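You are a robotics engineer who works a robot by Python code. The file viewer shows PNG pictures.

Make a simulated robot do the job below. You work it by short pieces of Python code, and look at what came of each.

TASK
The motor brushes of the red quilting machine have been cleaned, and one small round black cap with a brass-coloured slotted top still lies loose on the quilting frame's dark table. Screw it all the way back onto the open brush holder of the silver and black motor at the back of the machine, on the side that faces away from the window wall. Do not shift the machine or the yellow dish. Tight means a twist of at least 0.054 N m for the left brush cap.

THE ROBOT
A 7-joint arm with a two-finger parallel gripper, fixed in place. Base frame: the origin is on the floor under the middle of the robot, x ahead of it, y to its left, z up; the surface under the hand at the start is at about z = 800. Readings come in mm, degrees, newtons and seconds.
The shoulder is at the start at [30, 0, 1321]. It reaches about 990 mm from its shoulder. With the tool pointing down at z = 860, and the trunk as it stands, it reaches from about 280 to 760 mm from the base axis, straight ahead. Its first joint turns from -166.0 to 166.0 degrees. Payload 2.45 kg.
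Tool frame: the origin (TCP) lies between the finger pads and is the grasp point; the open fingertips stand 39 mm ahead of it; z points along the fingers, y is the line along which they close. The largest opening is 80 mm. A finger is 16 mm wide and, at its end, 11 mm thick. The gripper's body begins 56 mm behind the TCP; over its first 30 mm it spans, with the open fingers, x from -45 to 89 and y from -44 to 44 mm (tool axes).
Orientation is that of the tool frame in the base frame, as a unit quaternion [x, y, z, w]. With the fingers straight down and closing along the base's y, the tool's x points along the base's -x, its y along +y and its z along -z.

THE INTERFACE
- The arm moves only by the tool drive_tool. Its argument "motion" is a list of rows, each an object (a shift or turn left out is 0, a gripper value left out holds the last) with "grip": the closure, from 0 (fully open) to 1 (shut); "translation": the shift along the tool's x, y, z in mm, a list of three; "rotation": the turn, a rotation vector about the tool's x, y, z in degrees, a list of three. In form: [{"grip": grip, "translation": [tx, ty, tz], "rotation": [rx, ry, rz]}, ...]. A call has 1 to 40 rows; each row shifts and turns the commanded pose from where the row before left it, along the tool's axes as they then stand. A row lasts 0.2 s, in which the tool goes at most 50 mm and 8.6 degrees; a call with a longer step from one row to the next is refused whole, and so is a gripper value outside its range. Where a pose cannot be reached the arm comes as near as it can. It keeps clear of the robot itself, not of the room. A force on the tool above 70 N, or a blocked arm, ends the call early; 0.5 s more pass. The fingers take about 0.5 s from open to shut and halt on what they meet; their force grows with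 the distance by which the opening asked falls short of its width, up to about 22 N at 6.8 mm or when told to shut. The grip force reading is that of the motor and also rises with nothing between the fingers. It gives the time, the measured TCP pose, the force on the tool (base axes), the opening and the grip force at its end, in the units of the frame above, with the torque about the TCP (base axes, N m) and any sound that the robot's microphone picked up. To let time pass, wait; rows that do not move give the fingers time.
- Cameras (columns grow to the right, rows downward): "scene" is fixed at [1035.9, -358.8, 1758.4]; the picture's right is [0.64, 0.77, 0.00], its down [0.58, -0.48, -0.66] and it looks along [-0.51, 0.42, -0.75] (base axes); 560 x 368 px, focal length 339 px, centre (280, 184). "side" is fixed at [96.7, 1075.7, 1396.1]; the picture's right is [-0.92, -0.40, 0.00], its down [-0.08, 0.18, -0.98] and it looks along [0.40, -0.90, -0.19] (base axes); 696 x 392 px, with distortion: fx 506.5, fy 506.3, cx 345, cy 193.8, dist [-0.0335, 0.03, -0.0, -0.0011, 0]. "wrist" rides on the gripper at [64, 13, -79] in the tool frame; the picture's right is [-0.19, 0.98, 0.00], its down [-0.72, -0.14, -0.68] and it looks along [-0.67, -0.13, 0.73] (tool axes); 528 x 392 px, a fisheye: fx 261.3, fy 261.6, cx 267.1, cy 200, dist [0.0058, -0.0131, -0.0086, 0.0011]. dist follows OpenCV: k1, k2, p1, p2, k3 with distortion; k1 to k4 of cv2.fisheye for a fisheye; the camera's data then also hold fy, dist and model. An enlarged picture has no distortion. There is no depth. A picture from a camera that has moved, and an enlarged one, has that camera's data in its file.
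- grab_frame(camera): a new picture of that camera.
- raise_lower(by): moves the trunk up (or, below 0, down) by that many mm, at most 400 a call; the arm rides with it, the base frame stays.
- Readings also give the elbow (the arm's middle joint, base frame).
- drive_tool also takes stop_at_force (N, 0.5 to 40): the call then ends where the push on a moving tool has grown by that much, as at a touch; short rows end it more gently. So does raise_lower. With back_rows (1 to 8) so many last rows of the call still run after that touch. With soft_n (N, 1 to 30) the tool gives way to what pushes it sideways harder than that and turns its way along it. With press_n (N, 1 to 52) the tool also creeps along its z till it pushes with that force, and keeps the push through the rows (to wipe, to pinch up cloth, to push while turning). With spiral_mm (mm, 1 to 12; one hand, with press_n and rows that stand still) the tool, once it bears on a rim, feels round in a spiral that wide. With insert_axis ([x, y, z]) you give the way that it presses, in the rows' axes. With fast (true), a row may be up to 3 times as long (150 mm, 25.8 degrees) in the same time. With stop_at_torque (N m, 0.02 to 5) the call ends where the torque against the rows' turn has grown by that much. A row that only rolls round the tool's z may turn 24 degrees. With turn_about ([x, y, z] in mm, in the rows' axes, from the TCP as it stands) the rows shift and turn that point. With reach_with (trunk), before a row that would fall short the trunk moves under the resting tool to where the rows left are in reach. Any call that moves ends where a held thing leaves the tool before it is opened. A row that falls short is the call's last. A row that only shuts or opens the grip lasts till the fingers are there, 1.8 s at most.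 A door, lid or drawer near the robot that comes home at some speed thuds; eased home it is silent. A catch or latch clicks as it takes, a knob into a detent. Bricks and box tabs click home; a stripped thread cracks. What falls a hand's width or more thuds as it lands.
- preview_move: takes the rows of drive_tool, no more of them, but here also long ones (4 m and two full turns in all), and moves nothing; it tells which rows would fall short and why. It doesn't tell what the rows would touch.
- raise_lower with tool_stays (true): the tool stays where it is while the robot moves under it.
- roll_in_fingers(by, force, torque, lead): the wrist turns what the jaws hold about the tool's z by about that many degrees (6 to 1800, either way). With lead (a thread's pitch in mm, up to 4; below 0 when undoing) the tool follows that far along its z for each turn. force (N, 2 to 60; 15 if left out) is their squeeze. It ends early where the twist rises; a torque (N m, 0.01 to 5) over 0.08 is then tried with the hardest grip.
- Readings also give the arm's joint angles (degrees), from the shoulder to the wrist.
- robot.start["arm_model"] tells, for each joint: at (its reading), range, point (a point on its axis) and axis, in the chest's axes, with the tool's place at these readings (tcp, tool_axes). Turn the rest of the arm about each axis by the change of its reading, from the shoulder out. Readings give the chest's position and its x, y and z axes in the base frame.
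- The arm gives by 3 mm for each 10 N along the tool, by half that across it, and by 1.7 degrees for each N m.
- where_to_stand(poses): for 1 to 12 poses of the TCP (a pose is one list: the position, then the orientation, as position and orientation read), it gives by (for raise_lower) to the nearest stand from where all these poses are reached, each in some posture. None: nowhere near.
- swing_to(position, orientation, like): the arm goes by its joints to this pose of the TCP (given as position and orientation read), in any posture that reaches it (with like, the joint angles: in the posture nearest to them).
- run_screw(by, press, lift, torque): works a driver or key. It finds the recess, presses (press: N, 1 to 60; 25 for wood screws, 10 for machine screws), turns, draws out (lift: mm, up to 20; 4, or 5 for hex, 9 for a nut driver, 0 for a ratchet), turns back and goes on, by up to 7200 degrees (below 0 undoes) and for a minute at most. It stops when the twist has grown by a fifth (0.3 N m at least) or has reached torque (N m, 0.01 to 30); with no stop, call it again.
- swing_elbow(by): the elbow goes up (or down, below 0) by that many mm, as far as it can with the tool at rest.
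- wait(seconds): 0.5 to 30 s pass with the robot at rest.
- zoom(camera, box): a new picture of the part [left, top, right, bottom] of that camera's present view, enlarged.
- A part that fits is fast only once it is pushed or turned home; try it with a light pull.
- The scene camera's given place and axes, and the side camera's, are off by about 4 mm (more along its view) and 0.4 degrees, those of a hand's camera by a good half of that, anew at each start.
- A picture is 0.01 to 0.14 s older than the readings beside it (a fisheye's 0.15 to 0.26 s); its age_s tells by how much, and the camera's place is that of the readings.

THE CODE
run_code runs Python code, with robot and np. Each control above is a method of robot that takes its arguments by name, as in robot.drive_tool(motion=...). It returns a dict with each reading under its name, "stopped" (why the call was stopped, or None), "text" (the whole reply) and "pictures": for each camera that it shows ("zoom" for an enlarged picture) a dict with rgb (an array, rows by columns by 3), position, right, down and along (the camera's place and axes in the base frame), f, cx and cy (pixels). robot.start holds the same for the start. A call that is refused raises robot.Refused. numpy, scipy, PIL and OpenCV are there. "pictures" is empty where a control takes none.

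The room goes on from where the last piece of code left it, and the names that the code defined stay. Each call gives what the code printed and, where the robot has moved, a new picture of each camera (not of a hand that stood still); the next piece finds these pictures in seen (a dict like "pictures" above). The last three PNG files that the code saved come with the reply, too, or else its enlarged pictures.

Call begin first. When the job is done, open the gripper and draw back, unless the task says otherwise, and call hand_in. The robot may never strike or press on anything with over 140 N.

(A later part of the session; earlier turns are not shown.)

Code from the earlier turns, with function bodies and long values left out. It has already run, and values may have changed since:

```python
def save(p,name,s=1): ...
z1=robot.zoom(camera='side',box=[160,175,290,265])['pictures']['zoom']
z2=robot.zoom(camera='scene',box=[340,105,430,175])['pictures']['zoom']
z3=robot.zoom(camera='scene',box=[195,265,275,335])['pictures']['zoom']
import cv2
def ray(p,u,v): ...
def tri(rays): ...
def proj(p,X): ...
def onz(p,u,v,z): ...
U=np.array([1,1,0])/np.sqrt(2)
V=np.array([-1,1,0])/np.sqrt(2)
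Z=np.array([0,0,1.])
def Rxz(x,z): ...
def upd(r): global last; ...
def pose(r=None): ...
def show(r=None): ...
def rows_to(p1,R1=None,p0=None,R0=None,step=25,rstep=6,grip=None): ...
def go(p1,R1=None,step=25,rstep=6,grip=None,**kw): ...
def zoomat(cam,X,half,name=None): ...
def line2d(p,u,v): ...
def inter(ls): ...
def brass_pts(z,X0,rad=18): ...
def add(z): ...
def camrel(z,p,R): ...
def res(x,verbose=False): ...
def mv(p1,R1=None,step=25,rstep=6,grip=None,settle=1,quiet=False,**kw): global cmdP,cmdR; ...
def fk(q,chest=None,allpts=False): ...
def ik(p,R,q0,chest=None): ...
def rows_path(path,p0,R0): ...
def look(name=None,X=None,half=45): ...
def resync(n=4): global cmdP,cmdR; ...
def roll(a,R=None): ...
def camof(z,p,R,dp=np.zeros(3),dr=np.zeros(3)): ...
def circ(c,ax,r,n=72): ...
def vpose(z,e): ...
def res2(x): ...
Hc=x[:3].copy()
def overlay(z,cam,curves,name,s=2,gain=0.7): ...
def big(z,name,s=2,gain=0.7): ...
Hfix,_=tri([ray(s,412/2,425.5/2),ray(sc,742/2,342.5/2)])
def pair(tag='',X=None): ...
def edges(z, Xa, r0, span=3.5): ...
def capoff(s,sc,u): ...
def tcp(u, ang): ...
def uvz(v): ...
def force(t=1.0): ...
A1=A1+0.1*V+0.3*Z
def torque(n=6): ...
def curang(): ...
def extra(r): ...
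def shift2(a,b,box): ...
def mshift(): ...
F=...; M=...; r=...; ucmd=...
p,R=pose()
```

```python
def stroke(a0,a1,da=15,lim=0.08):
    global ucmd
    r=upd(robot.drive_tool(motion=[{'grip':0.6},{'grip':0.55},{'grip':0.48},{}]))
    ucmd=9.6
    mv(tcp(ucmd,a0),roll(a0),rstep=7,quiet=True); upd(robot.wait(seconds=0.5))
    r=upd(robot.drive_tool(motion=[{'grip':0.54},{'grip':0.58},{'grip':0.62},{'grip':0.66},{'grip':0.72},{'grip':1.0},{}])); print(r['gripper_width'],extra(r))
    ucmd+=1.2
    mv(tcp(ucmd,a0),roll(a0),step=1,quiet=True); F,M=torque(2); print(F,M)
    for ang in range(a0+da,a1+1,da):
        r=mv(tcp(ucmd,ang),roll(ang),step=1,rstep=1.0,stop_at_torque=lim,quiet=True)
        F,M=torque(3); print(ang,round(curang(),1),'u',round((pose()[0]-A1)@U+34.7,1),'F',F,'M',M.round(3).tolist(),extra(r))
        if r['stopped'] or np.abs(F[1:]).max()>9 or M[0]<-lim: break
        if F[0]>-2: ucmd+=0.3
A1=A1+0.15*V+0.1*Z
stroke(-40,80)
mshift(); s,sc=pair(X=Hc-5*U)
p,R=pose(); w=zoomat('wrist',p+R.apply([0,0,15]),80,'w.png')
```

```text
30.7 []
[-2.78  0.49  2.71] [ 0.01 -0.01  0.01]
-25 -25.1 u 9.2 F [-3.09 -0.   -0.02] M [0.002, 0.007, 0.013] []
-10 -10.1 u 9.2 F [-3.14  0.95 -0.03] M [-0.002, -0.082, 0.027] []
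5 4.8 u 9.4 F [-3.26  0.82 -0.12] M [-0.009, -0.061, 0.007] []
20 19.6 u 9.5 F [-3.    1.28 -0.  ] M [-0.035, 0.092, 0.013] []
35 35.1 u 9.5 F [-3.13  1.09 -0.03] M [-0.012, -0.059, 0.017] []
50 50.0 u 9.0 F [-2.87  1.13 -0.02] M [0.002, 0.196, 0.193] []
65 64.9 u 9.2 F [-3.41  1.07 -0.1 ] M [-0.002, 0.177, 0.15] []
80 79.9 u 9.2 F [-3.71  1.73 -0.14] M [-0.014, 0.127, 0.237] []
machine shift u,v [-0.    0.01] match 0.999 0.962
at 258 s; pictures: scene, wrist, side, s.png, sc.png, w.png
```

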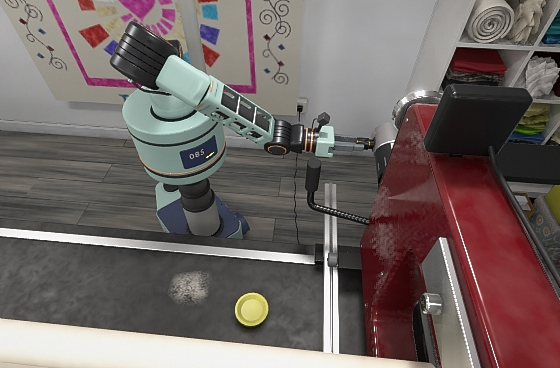

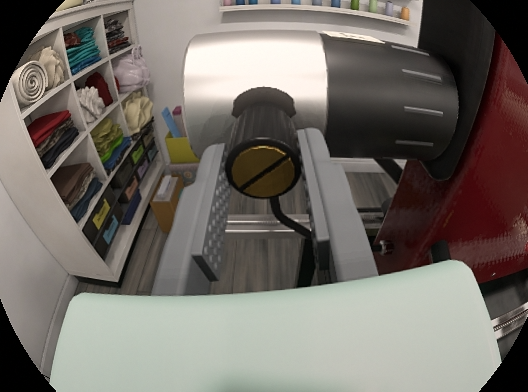

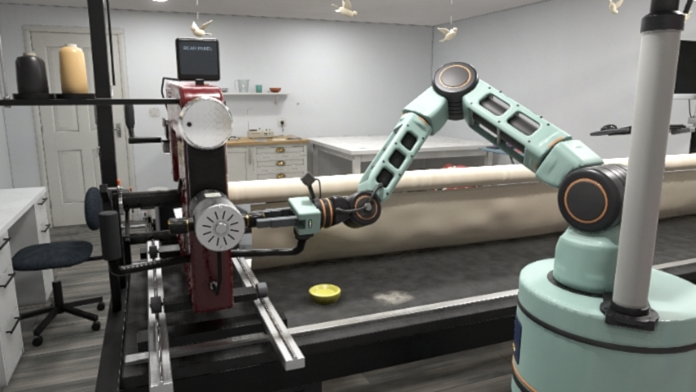

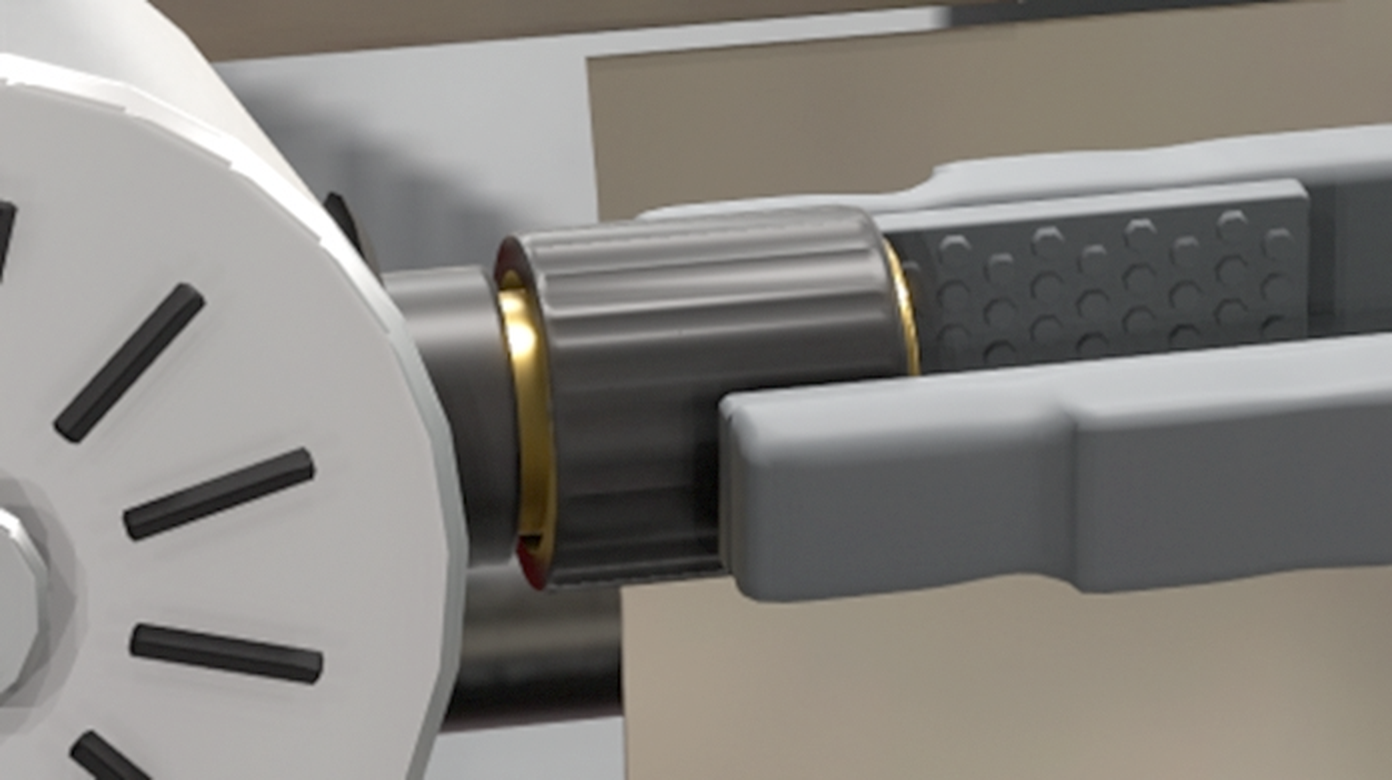

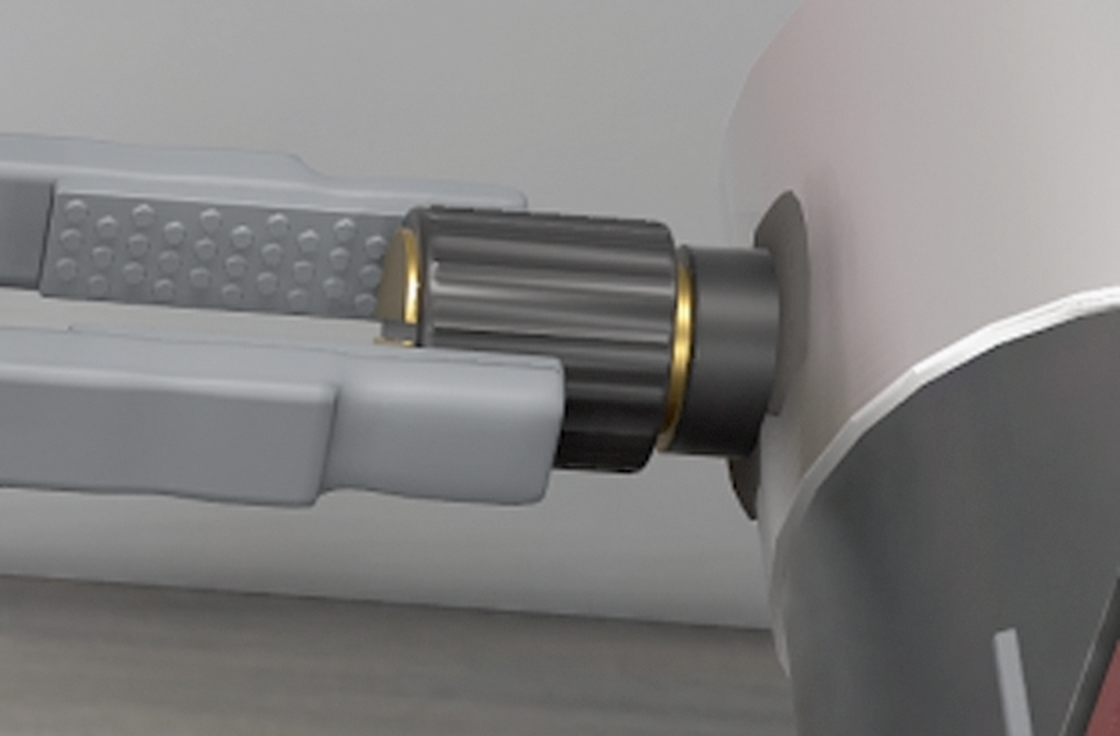

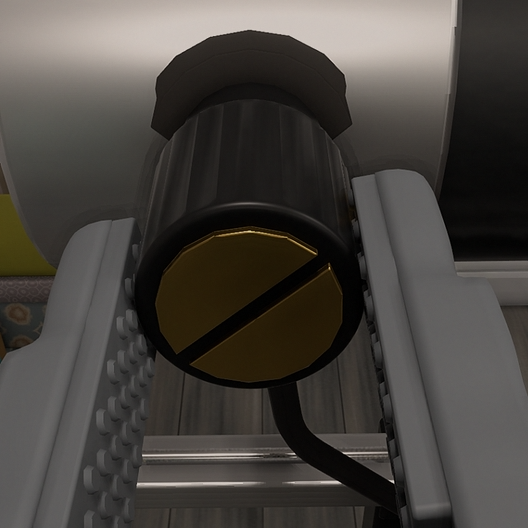

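```python
stroke(-60,60)
mshift(); s,sc=pair(X=Hc-5*U)
p,R=pose(); w=zoomat('wrist',p+R.apply([0,0,15]),80,'w.png')
```

```text
30.7 []
[-0.34  0.75  2.71] [ 0.01 -0.   -0.01]
-45 -45.0 u 8.1 F [-0.63  0.69  1.69] M [-0.007, -0.068, 0.007] []
-30 -29.9 u 8.2 F [-0.21 -2.84  2.31] M [0.002, -0.064, 0.01] []
-15 -15.0 u 9.4 F [-1.41  0.87 -0.17] M [-0.007, -0.068, 0.01] []
0 -0.2 u 9.5 F [-0.55 -2.34 -0.  ] M [0.0, 0.014, 0.007] []
15 14.8 u 9.6 F [-0.49 -2.01  0.09] M [-0.014, -0.014, -0.02] []
30 30.0 u 9.7 F [-0.94  1.36  0.08] M [-0.068, 0.101, 0.003] []
STOPPED time_s: 305.6
position: [644.4, 231.7, 1149.9]
orientation: [0.498, 0.502, 0.707, 0.008]
wrist_force: [-1.9, -1.1, 0.1]
moment: [-0.05, 0.04, -0.01]
gripper_width: 30.7
finger_force: 21.1
joint angles: [22.2, 50.3, 41.4, 116.2, 139.9, 54.3, -56.4]
elbow: [347.4, -100.3, 1436.3]
joints allow a turn about the tool's z of: [290.0, -180.0]
trunk travel left (down, up): [-229.0, 311.0]
chest position: [0.7, -0.4, 1200.8]
chest axes: [[1.0, 0.0001, -0.0004], [-0.0001, 1.0, -0.0001], [0.0004, 0.0001, 1.0]]
stopped in row 17: the torque grew by the amount asked; the commanded pose is now the measured one
45 44.1 u 9.0 F [-1.32  1.09  0.2 ] M [-0.009, 0.047, -0.03] ['stopped in row 17: the torque grew by the amount asked; the commanded pose is now the measured one']
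machine shift u,v [-0.01  0.36] match 0.995 0.957
at 307 s; pictures: scene, wrist, side, s.png, sc.png, w.png
```

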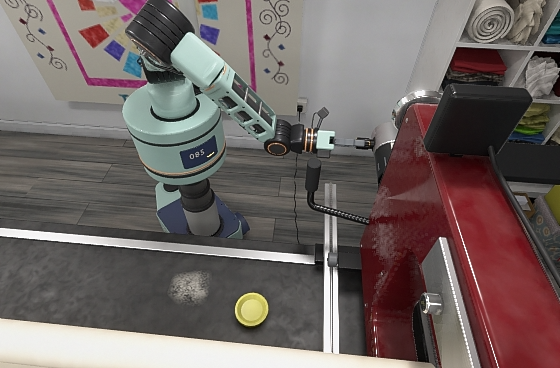

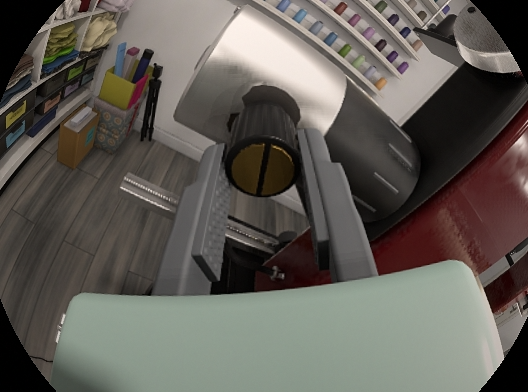

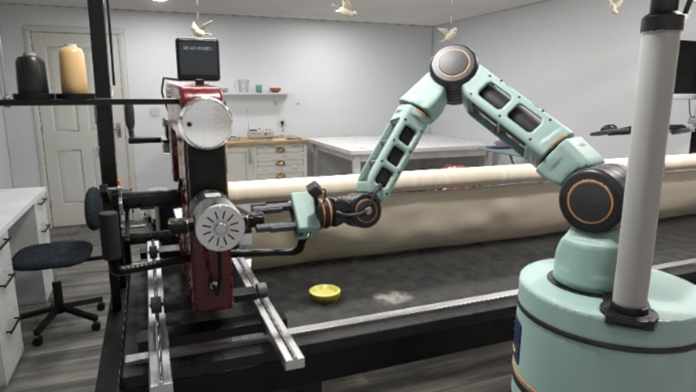

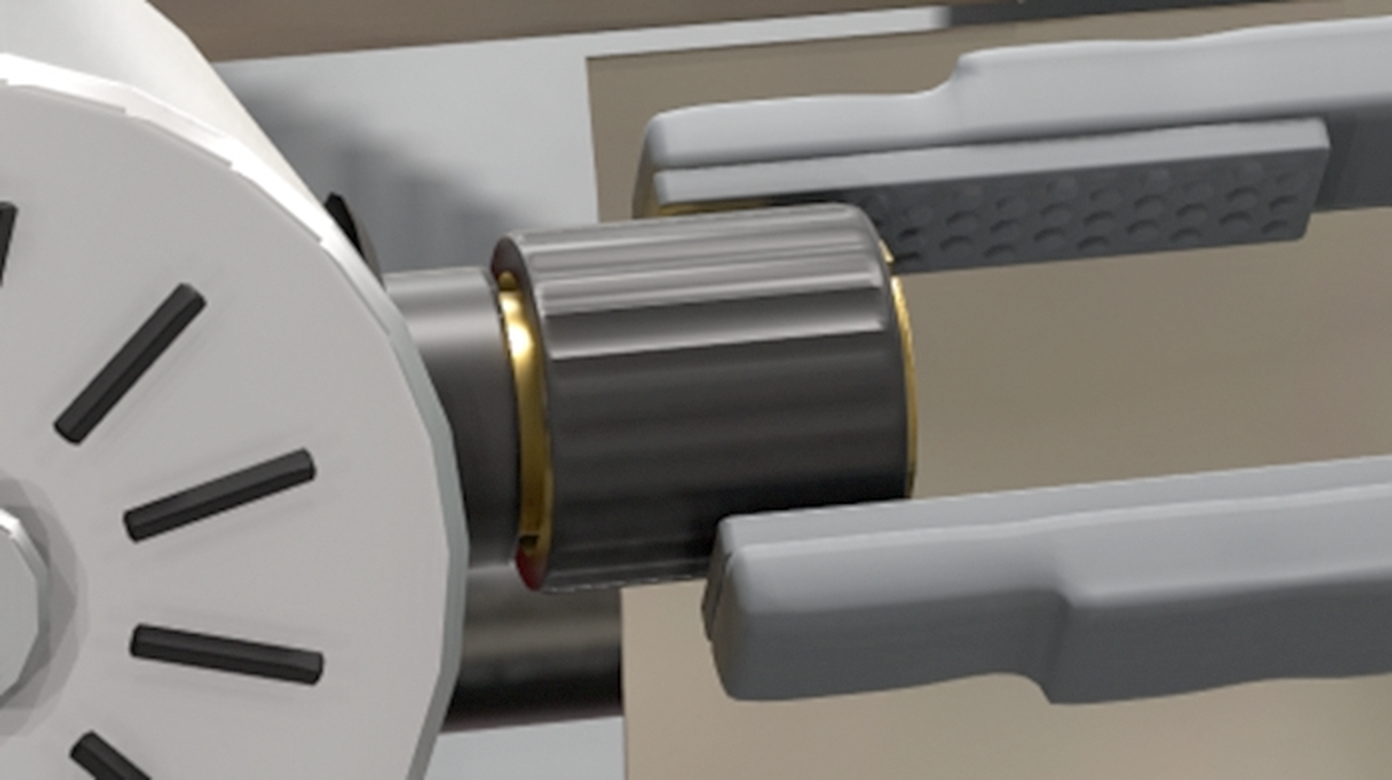

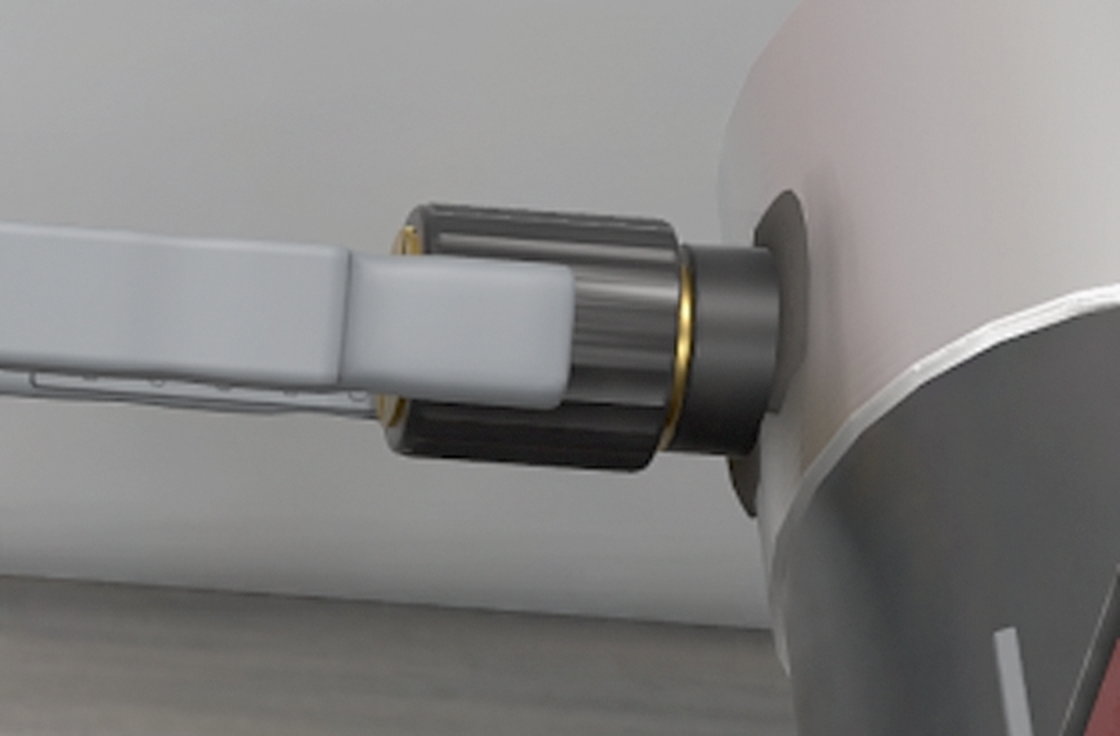

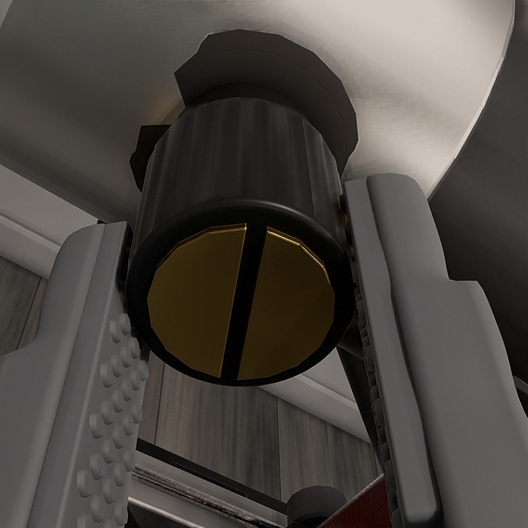

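```python
F,M=torque(6); print('rest',round(curang(),2),F,M.round(3).tolist())
for i in range(10):
    r=upd(robot.drive_tool(motion=[{'rotation':[0,0,0.4]},{}]))
    F,M=torque(6); print(i,round(curang(),2),'F',F,'M',M.round(3).tolist(),extra(r))
    if M[0]<-0.105: break
F,M=torque(12); print('held',F,M.round(3).tolist())
mshift()
p,R=pose(); w=zoomat('wrist',p+R.apply([0,0,15]),80,'w.png')
```

```text
rest 44.12 [-1.04  1.07 -0.03] [-0.021, 0.033, 0.0]
0 44.46 F [-1.39  1.44  0.06] M [-0.118, -0.071, -0.127] []
held [-1.51  1.43 -0.11] [-0.084, -0.071, -0.124]
machine shift u,v [-0.01  0.26] match 0.996 0.961
at 320 s; pictures: scene, wrist, side, w.png
```

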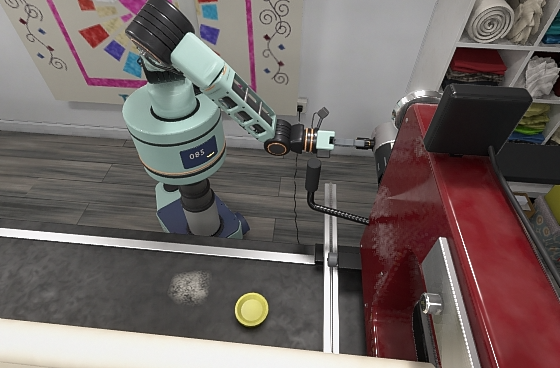

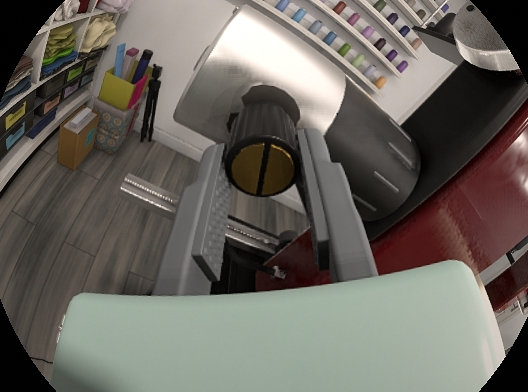

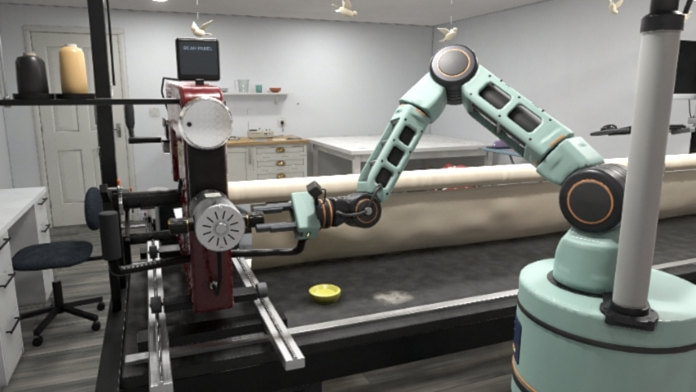

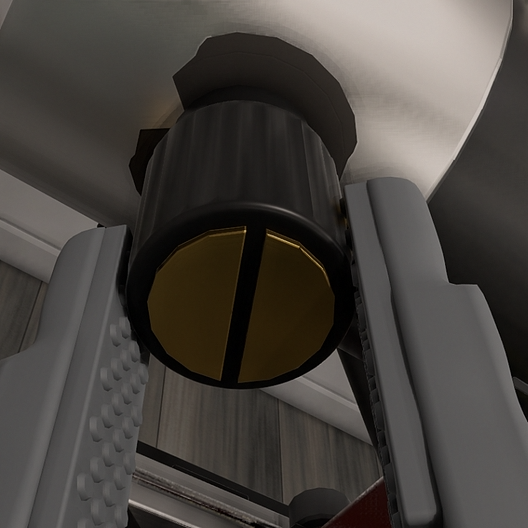

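```python
s0,sc0=pair('0',X=Hc-5*U)
r=upd(robot.drive_tool(motion=[{'grip':0.6},{'grip':0.52},{'grip':0.42},{}])); print(r['gripper_width'],extra(r))
cmdP,cmdR=pose()
mv(cmdP-75*U,step=8,stop_at_force=6)
mv(cmdP-25*U+40*V+60*Z,roll(0),step=15,grip=0.0)
upd(robot.wait(seconds=2)); show(); mshift()
a=robot.zoom(camera='side',box=[160,175,290,265])['pictures']['zoom']; big(a,'fa.png')
s,sc=pair('1',X=Hc-5*U)
b=robot.zoom(camera='scene',box=[195,265,275,335])['pictures']['zoom']
print('dish shift px',shift2(z3['rgb'],b['rgb'],(270,135,470,335)))
import os
for f in ['s0.png','sc0.png']: os.remove(f)
```

```text
46.2 []
err [-2.17  2.63 -1.    0.    0.    0.  ] F [0.3, -0.1, -0.7] q [29.9, 46.4, 41.2, 127.0, 135.6, 59.8, -56.1]
err [-0.41  3.43 -1.6   0.07 -0.03 -0.05] F [0.2, -0.1, 0.9] q [22.5, 30.1, 34.0, 134.9, 140.2, 65.0, -90.7]
t 328.9 pos [ 545.3  192.5 1208.1] uvz [ 521.7  -249.47 1208.1 ] x [-0.707, 0.708, 0.001] z [0.708, 0.707, 0.001]
  F [0.9, -0.7, 0.1] M [0.06, 0.0, -0.02] w 79.8 ff 0.1 stop None
  q [22.5, 30.1, 34.0, 134.9, 140.2, 65.0, -90.6] elbow [255.9, -65.3, 1535.5] trunk [-229.0, 311.0]
machine shift u,v [-0.01  0.24] match 0.981 0.982
dish shift px (array([-0.  ,  0.01]), np.float32(0.999781))
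at 329 s; pictures: scene, wrist, side, fa.png, s1.png, sc1.png
```

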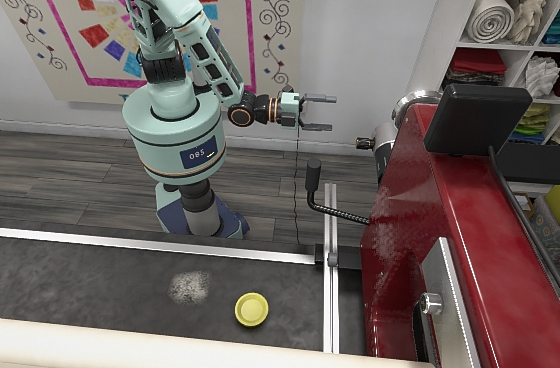

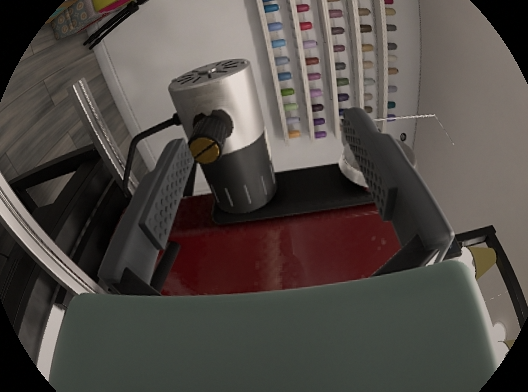

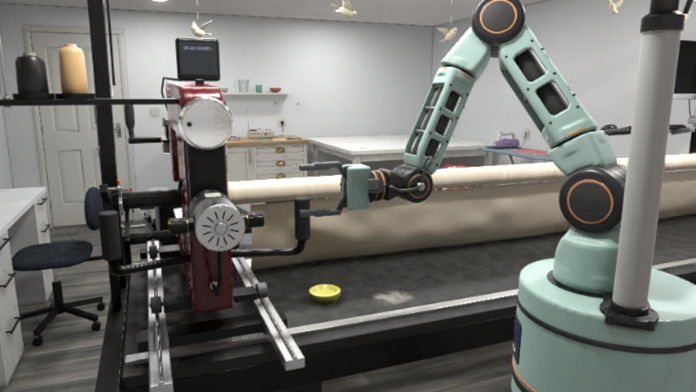

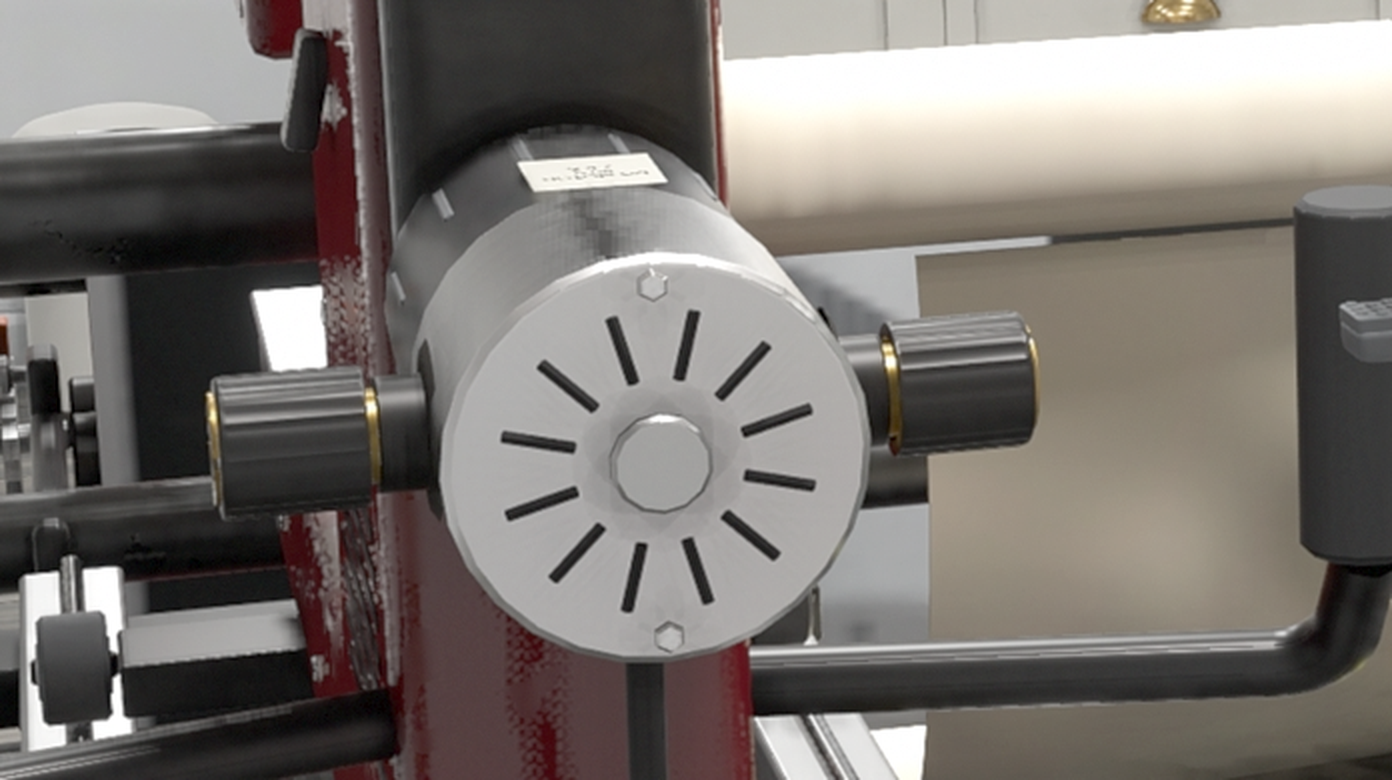

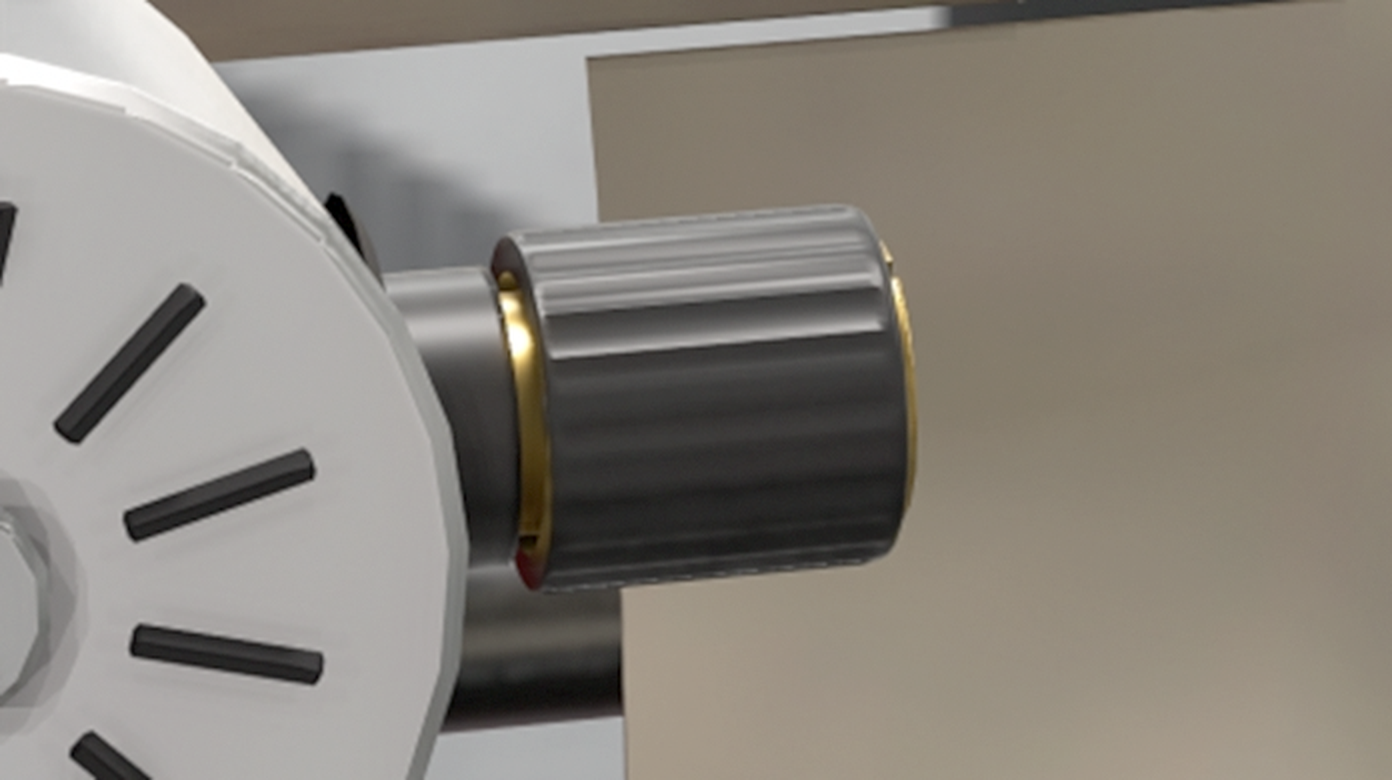

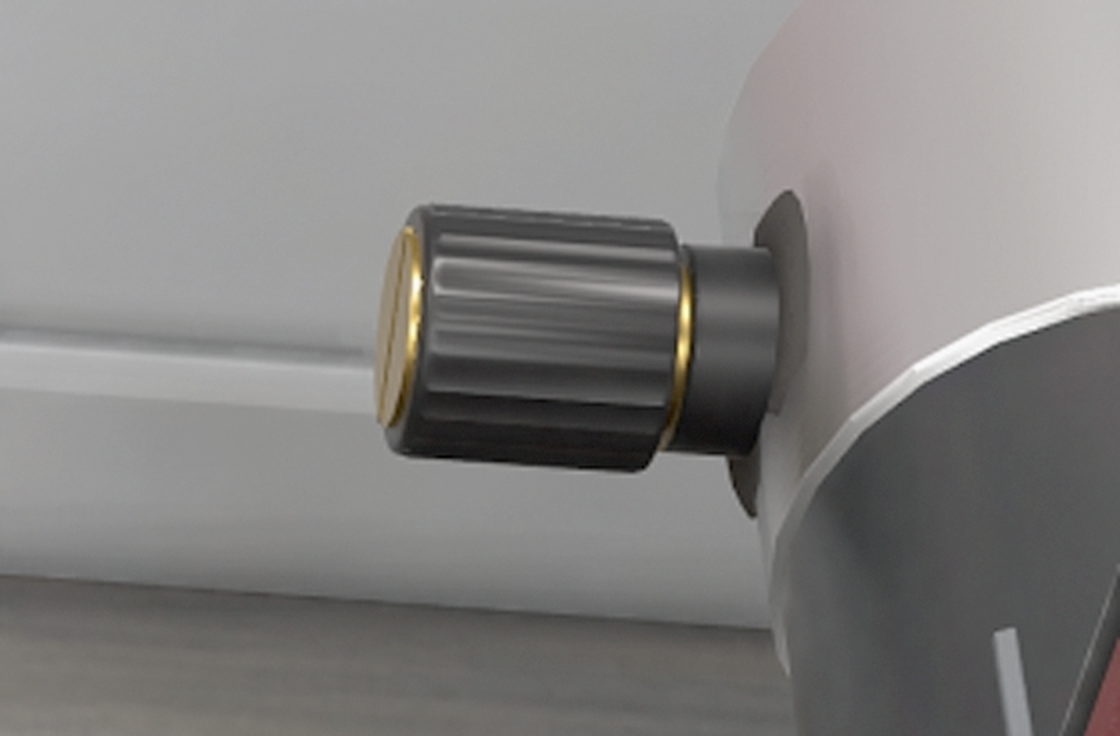

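Request:
hand_in()

```text
Handed in.
```

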